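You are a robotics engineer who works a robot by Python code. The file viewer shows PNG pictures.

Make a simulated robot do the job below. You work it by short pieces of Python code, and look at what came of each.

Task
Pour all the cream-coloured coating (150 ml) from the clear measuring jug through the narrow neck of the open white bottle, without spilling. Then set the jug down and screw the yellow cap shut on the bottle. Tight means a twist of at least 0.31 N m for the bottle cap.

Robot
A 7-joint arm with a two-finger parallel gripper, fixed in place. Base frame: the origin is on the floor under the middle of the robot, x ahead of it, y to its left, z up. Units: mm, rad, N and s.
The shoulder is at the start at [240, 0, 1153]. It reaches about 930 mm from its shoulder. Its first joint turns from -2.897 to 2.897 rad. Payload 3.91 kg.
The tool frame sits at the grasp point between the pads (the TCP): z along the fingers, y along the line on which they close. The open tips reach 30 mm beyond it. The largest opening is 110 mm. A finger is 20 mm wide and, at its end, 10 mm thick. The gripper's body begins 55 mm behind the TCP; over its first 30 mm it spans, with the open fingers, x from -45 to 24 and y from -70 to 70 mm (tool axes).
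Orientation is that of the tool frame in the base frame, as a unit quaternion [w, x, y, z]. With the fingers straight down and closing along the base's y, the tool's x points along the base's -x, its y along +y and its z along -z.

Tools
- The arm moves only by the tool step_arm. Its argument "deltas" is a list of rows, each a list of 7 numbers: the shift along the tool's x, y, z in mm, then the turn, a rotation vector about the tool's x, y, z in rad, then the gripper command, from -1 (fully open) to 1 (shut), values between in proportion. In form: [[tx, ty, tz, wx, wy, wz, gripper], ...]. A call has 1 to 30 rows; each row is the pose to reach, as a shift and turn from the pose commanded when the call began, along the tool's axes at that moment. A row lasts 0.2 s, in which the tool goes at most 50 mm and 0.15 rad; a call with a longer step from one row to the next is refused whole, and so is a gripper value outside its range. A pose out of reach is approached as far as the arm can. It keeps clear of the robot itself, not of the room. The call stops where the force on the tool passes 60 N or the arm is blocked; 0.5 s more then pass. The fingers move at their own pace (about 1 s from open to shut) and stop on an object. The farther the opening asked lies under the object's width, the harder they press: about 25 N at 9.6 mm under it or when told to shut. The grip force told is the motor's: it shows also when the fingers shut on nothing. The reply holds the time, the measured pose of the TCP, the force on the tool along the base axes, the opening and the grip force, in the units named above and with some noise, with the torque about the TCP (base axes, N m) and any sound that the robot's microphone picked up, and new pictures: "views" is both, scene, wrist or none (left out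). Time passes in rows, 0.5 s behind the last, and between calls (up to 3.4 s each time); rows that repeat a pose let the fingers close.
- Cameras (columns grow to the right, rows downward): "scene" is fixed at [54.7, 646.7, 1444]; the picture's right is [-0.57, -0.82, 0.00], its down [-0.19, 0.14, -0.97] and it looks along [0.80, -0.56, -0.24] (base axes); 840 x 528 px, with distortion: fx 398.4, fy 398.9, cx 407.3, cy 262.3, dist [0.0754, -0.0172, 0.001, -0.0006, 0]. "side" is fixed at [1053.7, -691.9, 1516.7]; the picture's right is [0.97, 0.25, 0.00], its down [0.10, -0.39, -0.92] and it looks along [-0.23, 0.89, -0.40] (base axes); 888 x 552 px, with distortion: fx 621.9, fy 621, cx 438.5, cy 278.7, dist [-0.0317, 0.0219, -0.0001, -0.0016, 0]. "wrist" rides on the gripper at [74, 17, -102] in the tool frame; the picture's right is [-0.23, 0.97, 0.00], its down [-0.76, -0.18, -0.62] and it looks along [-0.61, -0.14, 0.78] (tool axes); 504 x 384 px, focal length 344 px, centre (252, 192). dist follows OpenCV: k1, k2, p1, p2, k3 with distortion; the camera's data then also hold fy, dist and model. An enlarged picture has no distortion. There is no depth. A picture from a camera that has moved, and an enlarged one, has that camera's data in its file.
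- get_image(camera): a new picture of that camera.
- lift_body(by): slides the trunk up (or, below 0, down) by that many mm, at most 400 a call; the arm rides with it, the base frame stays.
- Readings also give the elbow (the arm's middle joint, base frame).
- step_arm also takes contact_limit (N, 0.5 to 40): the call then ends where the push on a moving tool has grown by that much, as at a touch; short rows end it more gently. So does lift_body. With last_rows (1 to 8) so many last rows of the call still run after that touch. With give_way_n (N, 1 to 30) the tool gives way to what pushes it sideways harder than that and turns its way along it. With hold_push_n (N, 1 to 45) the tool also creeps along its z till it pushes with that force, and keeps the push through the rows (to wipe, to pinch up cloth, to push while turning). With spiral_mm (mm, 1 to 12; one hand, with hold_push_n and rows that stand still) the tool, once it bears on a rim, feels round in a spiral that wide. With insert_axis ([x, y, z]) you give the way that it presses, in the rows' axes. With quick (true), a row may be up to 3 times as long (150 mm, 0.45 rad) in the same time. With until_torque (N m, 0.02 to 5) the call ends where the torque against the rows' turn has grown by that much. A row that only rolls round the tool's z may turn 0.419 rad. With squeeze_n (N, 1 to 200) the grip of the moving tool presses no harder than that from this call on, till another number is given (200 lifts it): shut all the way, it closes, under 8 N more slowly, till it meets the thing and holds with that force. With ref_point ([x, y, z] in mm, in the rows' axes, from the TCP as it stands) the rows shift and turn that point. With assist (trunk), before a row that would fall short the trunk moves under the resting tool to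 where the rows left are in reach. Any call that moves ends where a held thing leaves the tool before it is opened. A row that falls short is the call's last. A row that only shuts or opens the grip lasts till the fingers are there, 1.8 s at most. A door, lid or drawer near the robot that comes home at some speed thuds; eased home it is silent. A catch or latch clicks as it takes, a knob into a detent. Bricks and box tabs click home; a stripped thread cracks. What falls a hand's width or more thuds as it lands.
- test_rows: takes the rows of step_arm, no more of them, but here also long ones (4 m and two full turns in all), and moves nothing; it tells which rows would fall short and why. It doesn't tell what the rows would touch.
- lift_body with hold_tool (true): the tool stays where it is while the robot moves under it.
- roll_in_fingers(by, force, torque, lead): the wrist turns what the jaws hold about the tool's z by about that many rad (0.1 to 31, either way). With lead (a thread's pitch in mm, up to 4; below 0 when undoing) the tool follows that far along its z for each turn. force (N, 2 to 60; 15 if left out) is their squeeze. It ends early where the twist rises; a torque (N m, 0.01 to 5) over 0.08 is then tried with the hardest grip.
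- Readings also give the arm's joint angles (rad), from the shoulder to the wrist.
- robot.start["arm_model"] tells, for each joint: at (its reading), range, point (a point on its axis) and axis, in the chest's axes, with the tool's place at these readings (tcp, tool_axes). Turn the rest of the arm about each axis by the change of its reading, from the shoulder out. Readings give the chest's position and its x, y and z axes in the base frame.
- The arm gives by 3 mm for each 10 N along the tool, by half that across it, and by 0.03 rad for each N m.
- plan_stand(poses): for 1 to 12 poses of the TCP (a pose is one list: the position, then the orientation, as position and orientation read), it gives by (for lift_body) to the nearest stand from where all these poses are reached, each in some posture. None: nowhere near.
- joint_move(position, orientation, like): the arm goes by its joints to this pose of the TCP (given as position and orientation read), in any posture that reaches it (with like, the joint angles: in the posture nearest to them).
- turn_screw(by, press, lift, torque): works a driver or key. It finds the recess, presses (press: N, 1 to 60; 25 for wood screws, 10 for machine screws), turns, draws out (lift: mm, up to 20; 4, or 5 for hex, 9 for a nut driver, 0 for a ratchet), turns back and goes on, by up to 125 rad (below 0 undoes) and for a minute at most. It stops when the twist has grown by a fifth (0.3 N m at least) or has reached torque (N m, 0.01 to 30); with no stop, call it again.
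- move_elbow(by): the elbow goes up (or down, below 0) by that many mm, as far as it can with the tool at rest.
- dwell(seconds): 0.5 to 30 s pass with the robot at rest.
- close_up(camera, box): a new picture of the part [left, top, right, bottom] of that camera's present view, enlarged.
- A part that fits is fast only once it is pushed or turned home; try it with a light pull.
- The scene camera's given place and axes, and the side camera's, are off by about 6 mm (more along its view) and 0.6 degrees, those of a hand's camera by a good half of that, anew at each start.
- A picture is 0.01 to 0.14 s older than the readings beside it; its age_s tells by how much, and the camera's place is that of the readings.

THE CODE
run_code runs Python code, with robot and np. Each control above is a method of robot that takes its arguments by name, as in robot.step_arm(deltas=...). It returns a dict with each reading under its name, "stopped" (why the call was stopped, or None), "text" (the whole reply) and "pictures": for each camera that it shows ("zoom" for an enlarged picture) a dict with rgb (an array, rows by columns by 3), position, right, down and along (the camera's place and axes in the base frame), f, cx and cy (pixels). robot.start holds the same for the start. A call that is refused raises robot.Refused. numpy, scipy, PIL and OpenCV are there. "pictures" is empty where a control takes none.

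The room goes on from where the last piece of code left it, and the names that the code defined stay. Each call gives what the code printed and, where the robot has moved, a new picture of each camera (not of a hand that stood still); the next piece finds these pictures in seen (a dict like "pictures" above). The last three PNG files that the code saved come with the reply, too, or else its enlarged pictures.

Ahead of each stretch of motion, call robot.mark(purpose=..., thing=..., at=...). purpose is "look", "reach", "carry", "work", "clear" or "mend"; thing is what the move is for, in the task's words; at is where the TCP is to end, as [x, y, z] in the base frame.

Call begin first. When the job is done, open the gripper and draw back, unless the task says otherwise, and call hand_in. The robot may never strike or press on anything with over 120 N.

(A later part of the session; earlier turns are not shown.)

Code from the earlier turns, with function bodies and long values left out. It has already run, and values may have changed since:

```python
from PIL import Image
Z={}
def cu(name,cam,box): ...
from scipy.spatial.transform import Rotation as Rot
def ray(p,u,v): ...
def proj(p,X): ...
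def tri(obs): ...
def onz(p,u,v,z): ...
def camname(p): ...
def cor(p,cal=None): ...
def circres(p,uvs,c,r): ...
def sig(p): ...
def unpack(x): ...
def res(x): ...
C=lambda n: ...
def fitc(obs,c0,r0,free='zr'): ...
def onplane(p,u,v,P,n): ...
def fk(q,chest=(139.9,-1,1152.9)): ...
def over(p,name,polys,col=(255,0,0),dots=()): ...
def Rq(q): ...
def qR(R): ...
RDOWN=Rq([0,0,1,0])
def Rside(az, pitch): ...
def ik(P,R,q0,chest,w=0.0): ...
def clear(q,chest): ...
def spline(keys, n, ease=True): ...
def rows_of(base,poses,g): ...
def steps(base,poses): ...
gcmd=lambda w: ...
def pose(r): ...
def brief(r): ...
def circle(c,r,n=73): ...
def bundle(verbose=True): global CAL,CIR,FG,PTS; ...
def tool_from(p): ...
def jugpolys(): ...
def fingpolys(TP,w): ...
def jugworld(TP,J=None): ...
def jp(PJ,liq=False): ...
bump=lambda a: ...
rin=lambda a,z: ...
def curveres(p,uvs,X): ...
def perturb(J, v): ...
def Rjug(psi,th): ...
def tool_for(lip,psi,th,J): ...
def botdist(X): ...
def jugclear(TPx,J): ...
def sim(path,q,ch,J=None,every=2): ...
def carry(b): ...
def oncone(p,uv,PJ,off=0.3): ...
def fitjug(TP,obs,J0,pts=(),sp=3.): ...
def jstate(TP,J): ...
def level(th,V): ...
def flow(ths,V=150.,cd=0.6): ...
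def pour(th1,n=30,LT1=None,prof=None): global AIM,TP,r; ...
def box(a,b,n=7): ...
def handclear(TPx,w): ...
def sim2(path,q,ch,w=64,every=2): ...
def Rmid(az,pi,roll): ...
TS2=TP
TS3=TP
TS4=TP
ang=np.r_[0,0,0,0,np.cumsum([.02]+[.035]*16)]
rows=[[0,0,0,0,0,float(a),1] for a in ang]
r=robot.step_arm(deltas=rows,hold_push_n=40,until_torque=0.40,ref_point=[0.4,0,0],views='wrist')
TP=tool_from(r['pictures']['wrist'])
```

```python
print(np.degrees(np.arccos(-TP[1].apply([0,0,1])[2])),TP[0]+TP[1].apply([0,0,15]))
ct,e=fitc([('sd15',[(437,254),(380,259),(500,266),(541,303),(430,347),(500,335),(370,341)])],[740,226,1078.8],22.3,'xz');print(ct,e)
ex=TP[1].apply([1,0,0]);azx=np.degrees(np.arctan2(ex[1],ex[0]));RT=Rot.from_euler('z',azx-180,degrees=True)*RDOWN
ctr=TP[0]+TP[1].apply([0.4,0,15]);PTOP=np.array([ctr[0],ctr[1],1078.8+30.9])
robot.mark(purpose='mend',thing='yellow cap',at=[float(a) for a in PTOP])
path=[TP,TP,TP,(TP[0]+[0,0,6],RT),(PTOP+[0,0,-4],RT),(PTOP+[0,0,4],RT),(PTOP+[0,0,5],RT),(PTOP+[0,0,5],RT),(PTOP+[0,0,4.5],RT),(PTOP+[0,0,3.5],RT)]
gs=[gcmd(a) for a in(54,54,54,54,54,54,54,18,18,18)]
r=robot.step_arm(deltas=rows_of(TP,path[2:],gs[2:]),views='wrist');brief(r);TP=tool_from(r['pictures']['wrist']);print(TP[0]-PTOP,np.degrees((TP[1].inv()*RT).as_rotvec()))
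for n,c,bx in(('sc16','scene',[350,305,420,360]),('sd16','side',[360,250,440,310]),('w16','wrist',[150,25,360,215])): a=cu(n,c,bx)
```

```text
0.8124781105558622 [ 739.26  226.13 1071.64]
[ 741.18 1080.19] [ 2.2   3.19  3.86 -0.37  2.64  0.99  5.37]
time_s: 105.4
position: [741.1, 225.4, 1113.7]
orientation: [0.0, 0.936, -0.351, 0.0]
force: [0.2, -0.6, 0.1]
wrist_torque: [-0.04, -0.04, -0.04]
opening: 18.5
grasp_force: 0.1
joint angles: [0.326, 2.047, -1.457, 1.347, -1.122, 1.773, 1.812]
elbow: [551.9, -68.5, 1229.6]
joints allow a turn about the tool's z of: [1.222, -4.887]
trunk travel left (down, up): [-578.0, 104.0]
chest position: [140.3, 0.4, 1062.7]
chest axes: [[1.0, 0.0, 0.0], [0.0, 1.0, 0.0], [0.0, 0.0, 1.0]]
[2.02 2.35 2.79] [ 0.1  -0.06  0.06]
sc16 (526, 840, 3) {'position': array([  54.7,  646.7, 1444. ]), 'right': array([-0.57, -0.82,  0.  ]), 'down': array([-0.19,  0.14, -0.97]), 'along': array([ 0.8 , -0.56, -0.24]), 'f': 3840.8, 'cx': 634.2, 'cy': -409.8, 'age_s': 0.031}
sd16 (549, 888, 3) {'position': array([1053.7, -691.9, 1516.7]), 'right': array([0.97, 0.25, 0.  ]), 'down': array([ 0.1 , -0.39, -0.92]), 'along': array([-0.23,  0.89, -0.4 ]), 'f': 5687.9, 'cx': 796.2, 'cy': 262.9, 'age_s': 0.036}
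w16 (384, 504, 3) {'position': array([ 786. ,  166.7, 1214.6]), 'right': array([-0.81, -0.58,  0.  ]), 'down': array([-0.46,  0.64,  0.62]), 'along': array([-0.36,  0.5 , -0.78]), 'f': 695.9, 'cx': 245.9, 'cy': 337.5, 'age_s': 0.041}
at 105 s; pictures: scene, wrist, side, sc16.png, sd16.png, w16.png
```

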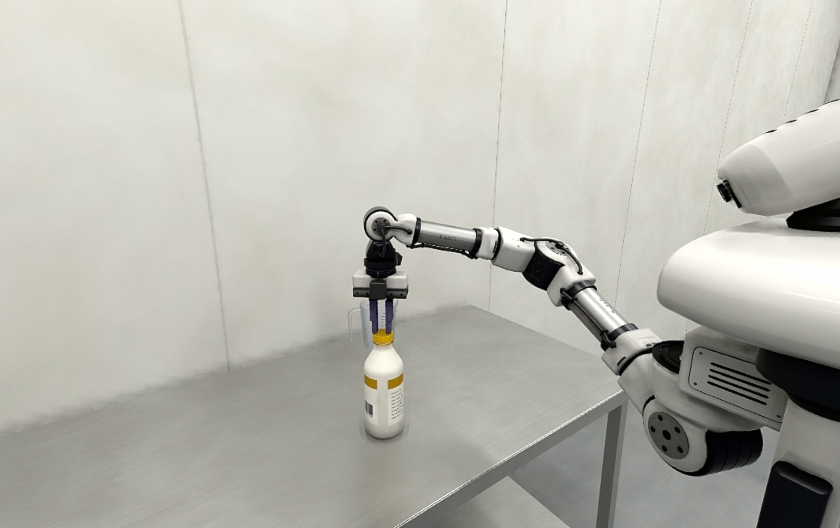

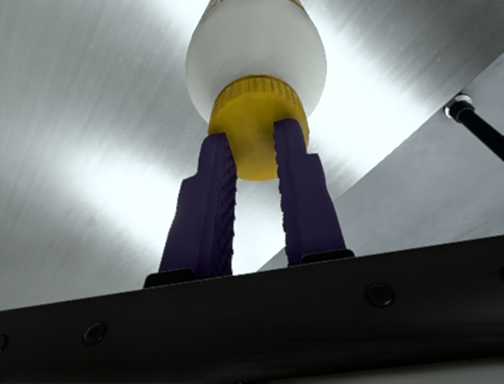

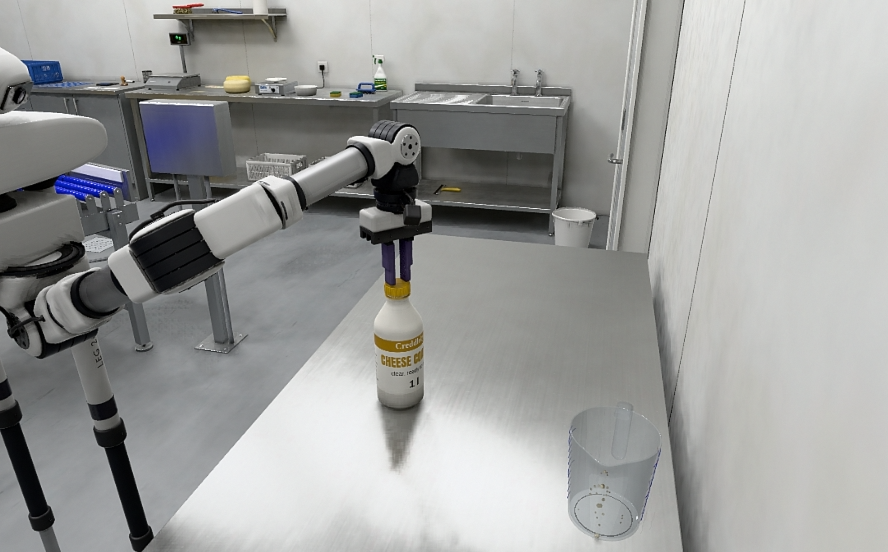

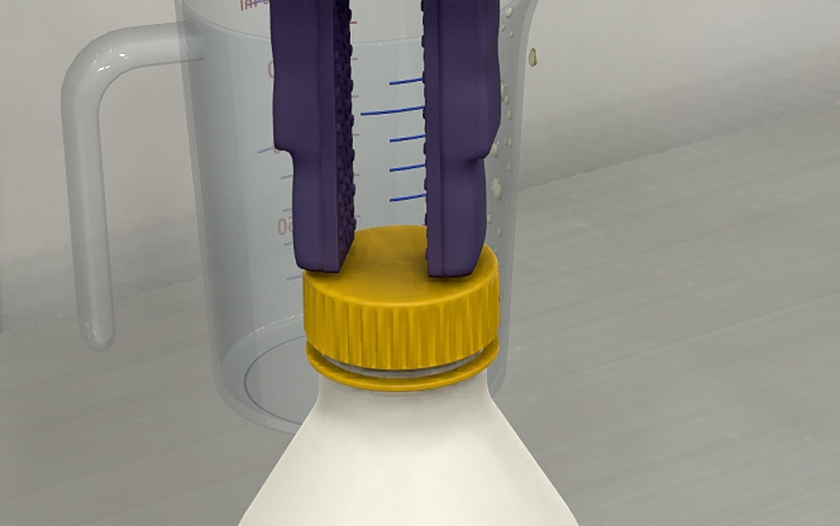

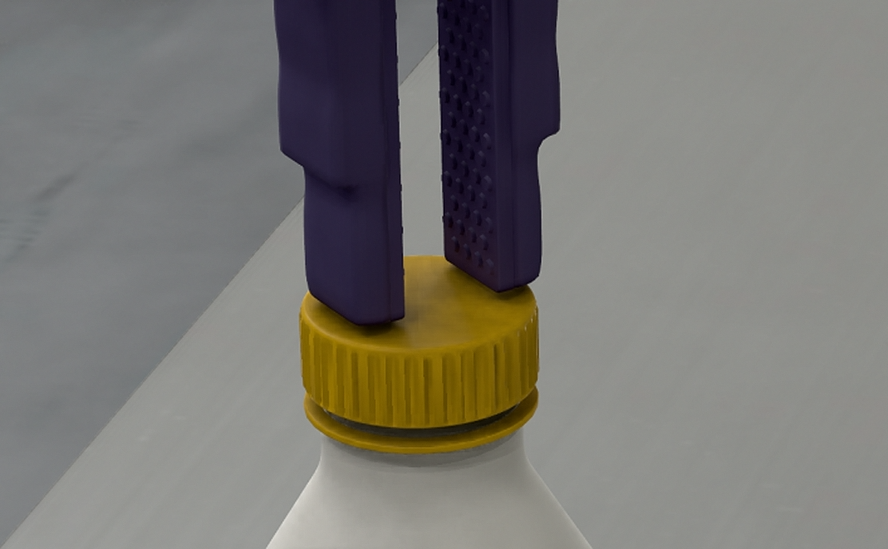

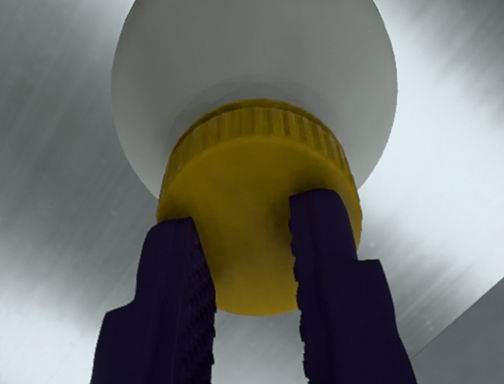

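```python
P1=TP[0]+[0.5,-3.0,-1.2]
robot.mark(purpose='work',thing='yellow cap',at=[float(a) for a in P1+[0,0,-2]])
r=robot.step_arm(deltas=rows_of(TP,[(P1,RT)],gcmd(18)),views='wrist');TP=tool_from(r['pictures']['wrist']);print(TP[0]-P1,r['force'])
cu('lab5','side',[350,290,450,410])
TS5=TP
ang=np.r_[0,0,0,0,0,np.cumsum([.02]+[.03]*14)];print(ang[-1])
r=robot.step_arm(deltas=[[0,0,0,0,0,float(a),gcmd(18)] for a in ang],hold_push_n=42,until_torque=0.44,views='wrist')
brief(r);TP=tool_from(r['pictures']['wrist']);print(TP[0]-TS5[0],(TS5[1].inv()*TP[1]).as_rotvec())
for n,c,bx in(('sc17','scene',[350,305,420,360]),('sd17','side',[360,250,440,310]),('lab6','side',[350,290,450,410])): a=cu(n,c,bx)
```

```text
[-0.75  0.43  0.06] [0.2, 0.9, 2.0]
lab5 (549, 888, 3) {'position': array([1053.7, -691.9, 1516.7]), 'right': array([0.97, 0.25, 0.  ]), 'down': array([ 0.1 , -0.39, -0.92]), 'along': array([-0.23,  0.89, -0.4 ]), 'f': 2838.1, 'cx': 619.7, 'cy': -51.6, 'age_s': 0.023}
0.44000000000000017
time_s: 111.2
position: [740.3, 224.0, 1112.0]
orientation: [-0.003, 0.898, -0.441, 0.001]
force: [2.8, 0.5, 5.0]
wrist_torque: [0.05, -0.1, 0.0]
opening: 18.5
grasp_force: 0.1
joint angles: [0.34, 2.066, -1.478, 1.36, -1.1, 1.745, 2.0]
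elbow: [548.9, -72.8, 1234.5]
joints allow a turn about the tool's z of: [1.047, -5.061]
trunk travel left (down, up): [-577.0, 105.0]
chest position: [139.1, 0.3, 1063.4]
chest axes: [[1.0, 0.0, 0.0006], [0.0, 1.0, 0.0002], [-0.0006, -0.0002, 1.0]]
stopped in row 14: the torque grew by the amount asked; the commanded pose is now the measured one
[-1.16 -1.21  0.71] [0.01 0.   0.2 ]
sc17 (526, 840, 3) {'position': array([  54.7,  646.7, 1444. ]), 'right': array([-0.57, -0.82,  0.  ]), 'down': array([-0.19,  0.14, -0.97]), 'along': array([ 0.8 , -0.56, -0.24]), 'f': 3840.8, 'cx': 634.2, 'cy': -409.8, 'age_s': 0.052}
sd17 (549, 888, 3) {'position': array([1053.7, -691.9, 1516.7]), 'right': array([0.97, 0.25, 0.  ]), 'down': array([ 0.1 , -0.39, -0.92]), 'along': array([-0.23,  0.89, -0.4 ]), 'f': 5687.9, 'cx': 796.2, 'cy': 262.9, 'age_s': 0.024}
lab6 (549, 888, 3) {'position': array([1053.7, -691.9, 1516.7]), 'right': array([0.97, 0.25, 0.  ]), 'down': array([ 0.1 , -0.39, -0.92]), 'along': array([-0.23,  0.89, -0.4 ]), 'f': 2838.1, 'cx': 619.7, 'cy': -51.6, 'age_s': 0.024}
at 112 s; pictures: scene, wrist, side, sc17.png, sd17.png, lab6.png
```

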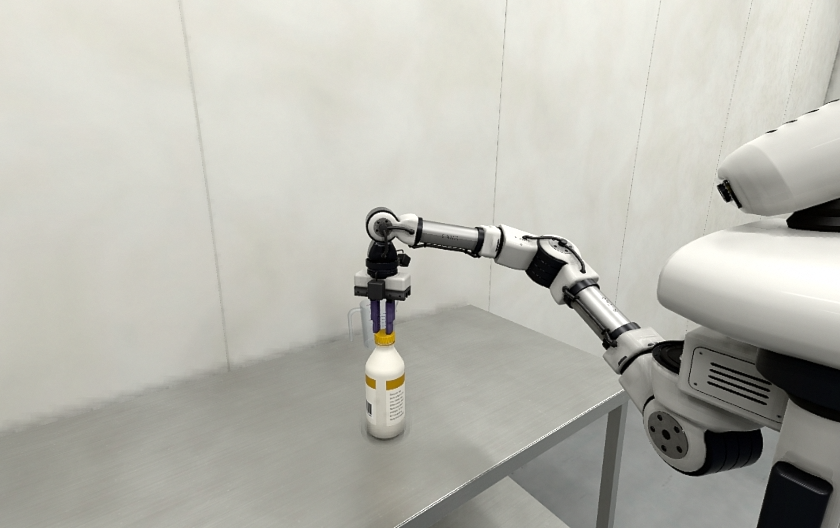

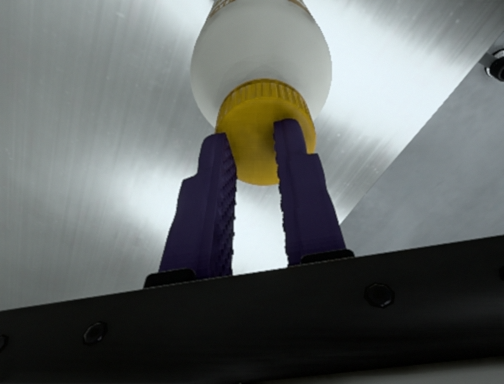

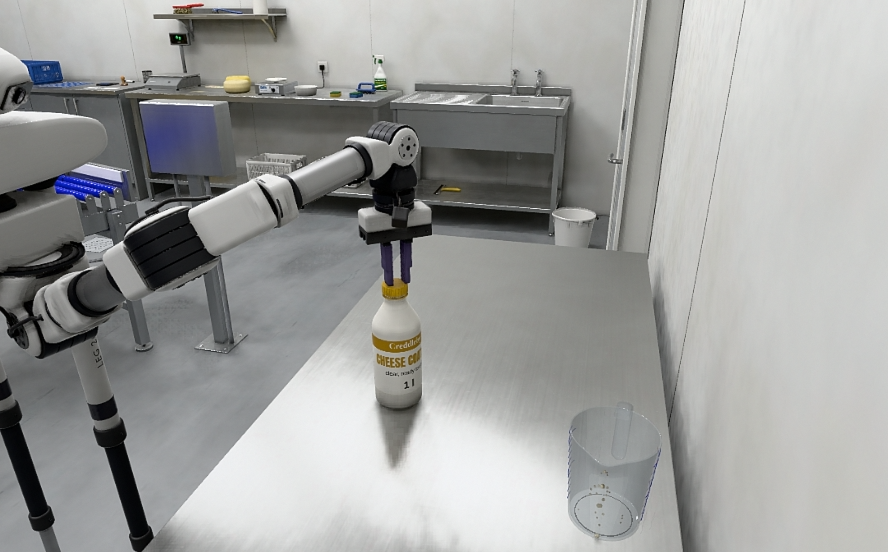

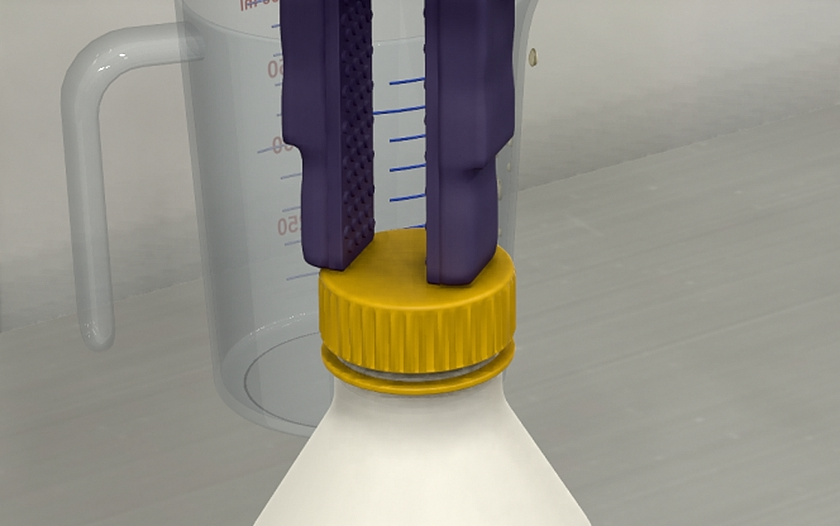

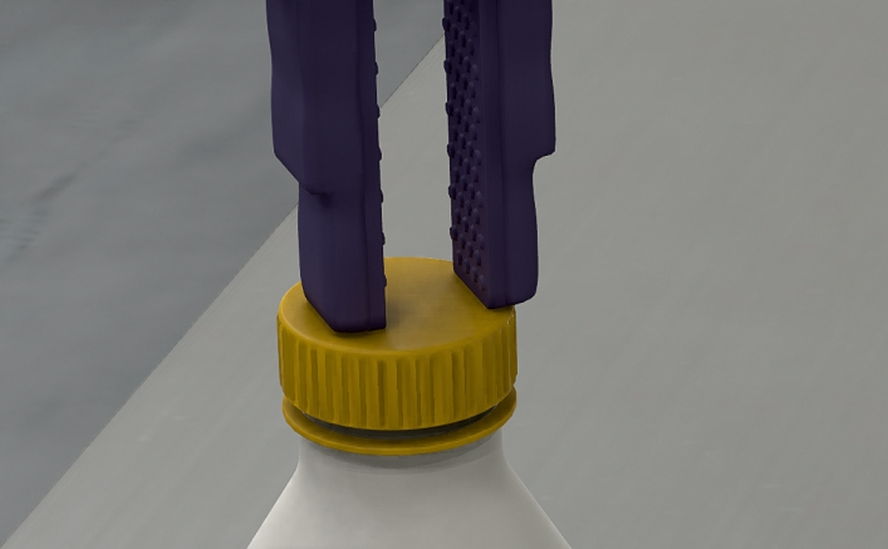

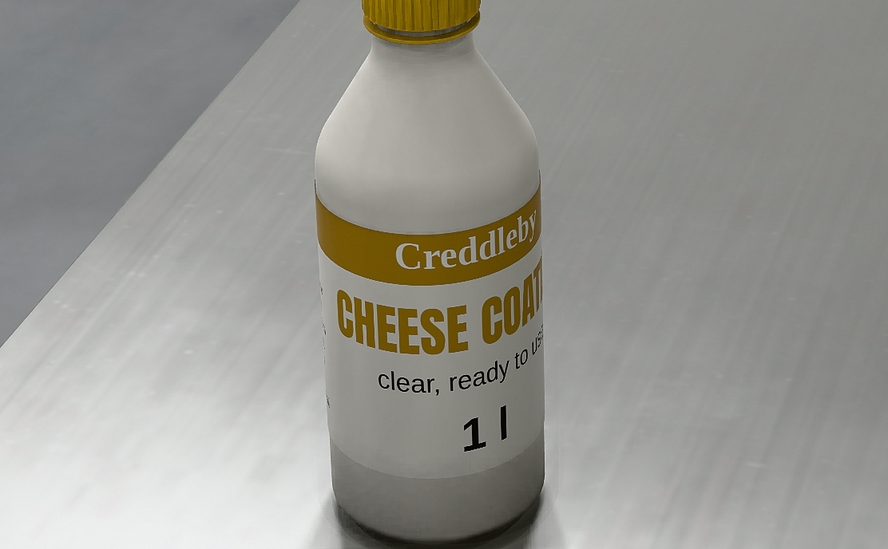

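```python
Pe=np.array([640,215,1200.])
path=spline([TP,(TP[0]+[0,0,22],TP[1]),(TP[0]+[-28,-3,62],TP[1]),(Pe,TP[1])],11,ease=0.45)
rows=rows_of(TP,path,[gcmd(a) for a in(18,18,18,40,70,110,110,110,110,110,110)]);t=robot.test_rows(deltas=rows);print(t['text'],[(p[0]-TP[0]).round() for p in path[:5]])
if 'every row' in t['text']:
    robot.mark(purpose='clear',thing='yellow cap',at=[float(a) for a in Pe])
    r=robot.step_arm(deltas=rows);brief(r)
    cu('f1','side',[300,265,500,445]);cu('f2','scene',[330,285,470,450]);cu('f3','side',[530,390,710,552])
```

```text
every row is in reach [array([0., 0., 3.]), array([ 0.,  0., 13.]), array([-0., -0., 26.]), array([-8., -1., 43.]), array([-23.,  -2.,  58.])]
time_s: 114.1
position: [640.8, 215.7, 1196.8]
orientation: [0.0, 0.897, -0.442, 0.001]
force: [-0.4, 0.2, 0.6]
wrist_torque: [-0.01, 0.0, -0.03]
opening: 110.3
grasp_force: 0.0
joint angles: [0.438, 2.121, -1.187, 1.536, -1.0, 1.916, 2.225]
elbow: [526.4, -98.8, 1262.2]
joints allow a turn about the tool's z of: [0.698, -5.236]
trunk travel left (down, up): [-577.0, 105.0]
chest position: [139.9, 0.1, 1063.7]
chest axes: [[1.0, 0.0, 0.0], [0.0, 1.0, 0.0001], [0.0, -0.0001, 1.0]]
f1 (549, 888, 3) {'position': array([1053.7, -691.9, 1516.7]), 'right': array([0.97, 0.25, 0.  ]), 'down': array([ 0.1 , -0.39, -0.92]), 'along': array([-0.23,  0.89, -0.4 ]), 'f': 1890.0, 'cx': 561.0, 'cy': 41.7, 'age_s': 0.036}
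f2 (526, 840, 3) {'position': array([  54.7,  646.7, 1444. ]), 'right': array([-0.57, -0.82,  0.  ]), 'down': array([-0.19,  0.14, -0.97]), 'along': array([ 0.8 , -0.56, -0.24]), 'f': 1294.5, 'cx': 443.5, 'cy': -73.5, 'age_s': 0.031}
f3 (549, 888, 3) {'position': array([1053.7, -691.9, 1516.7]), 'right': array([0.97, 0.25, 0.  ]), 'down': array([ 0.1 , -0.39, -0.92]), 'along': array([-0.23,  0.89, -0.4 ]), 'f': 2072.2, 'cx': -166.8, 'cy': -372.4, 'age_s': 0.036}
at 114 s; pictures: scene, wrist, side, f1.png, f2.png, f3.png
```

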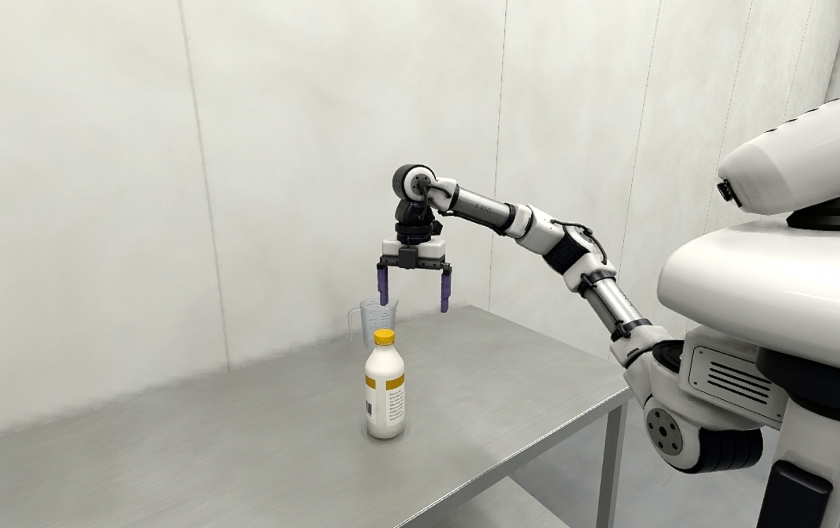

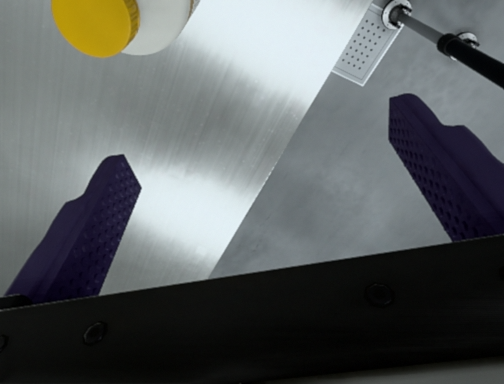

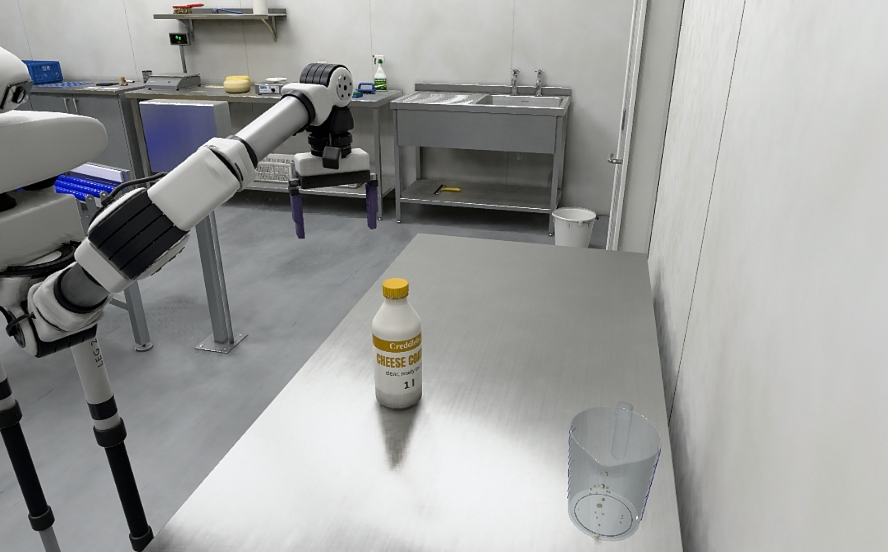

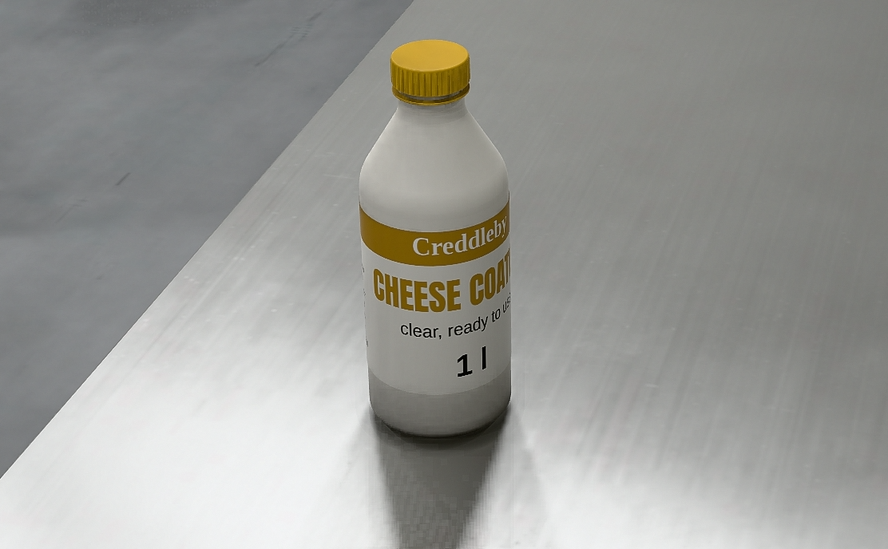

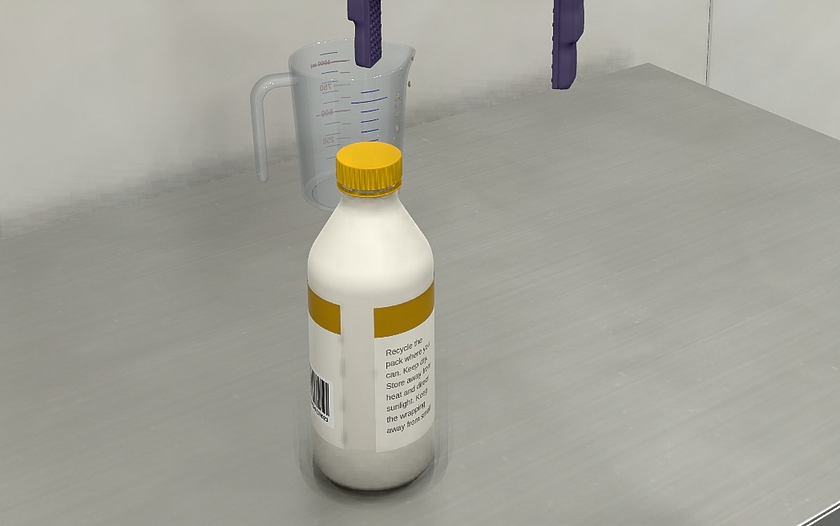

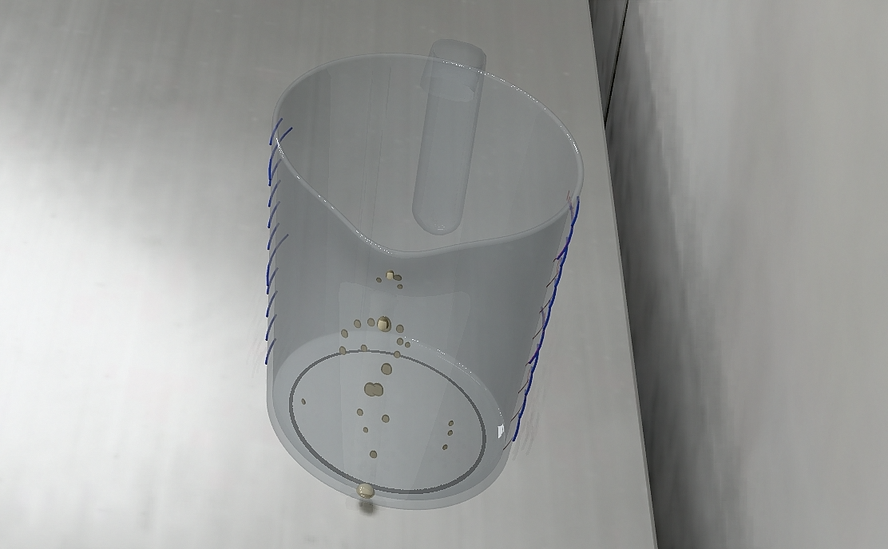

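Request:
hand_in()

```text
Handed in.
```

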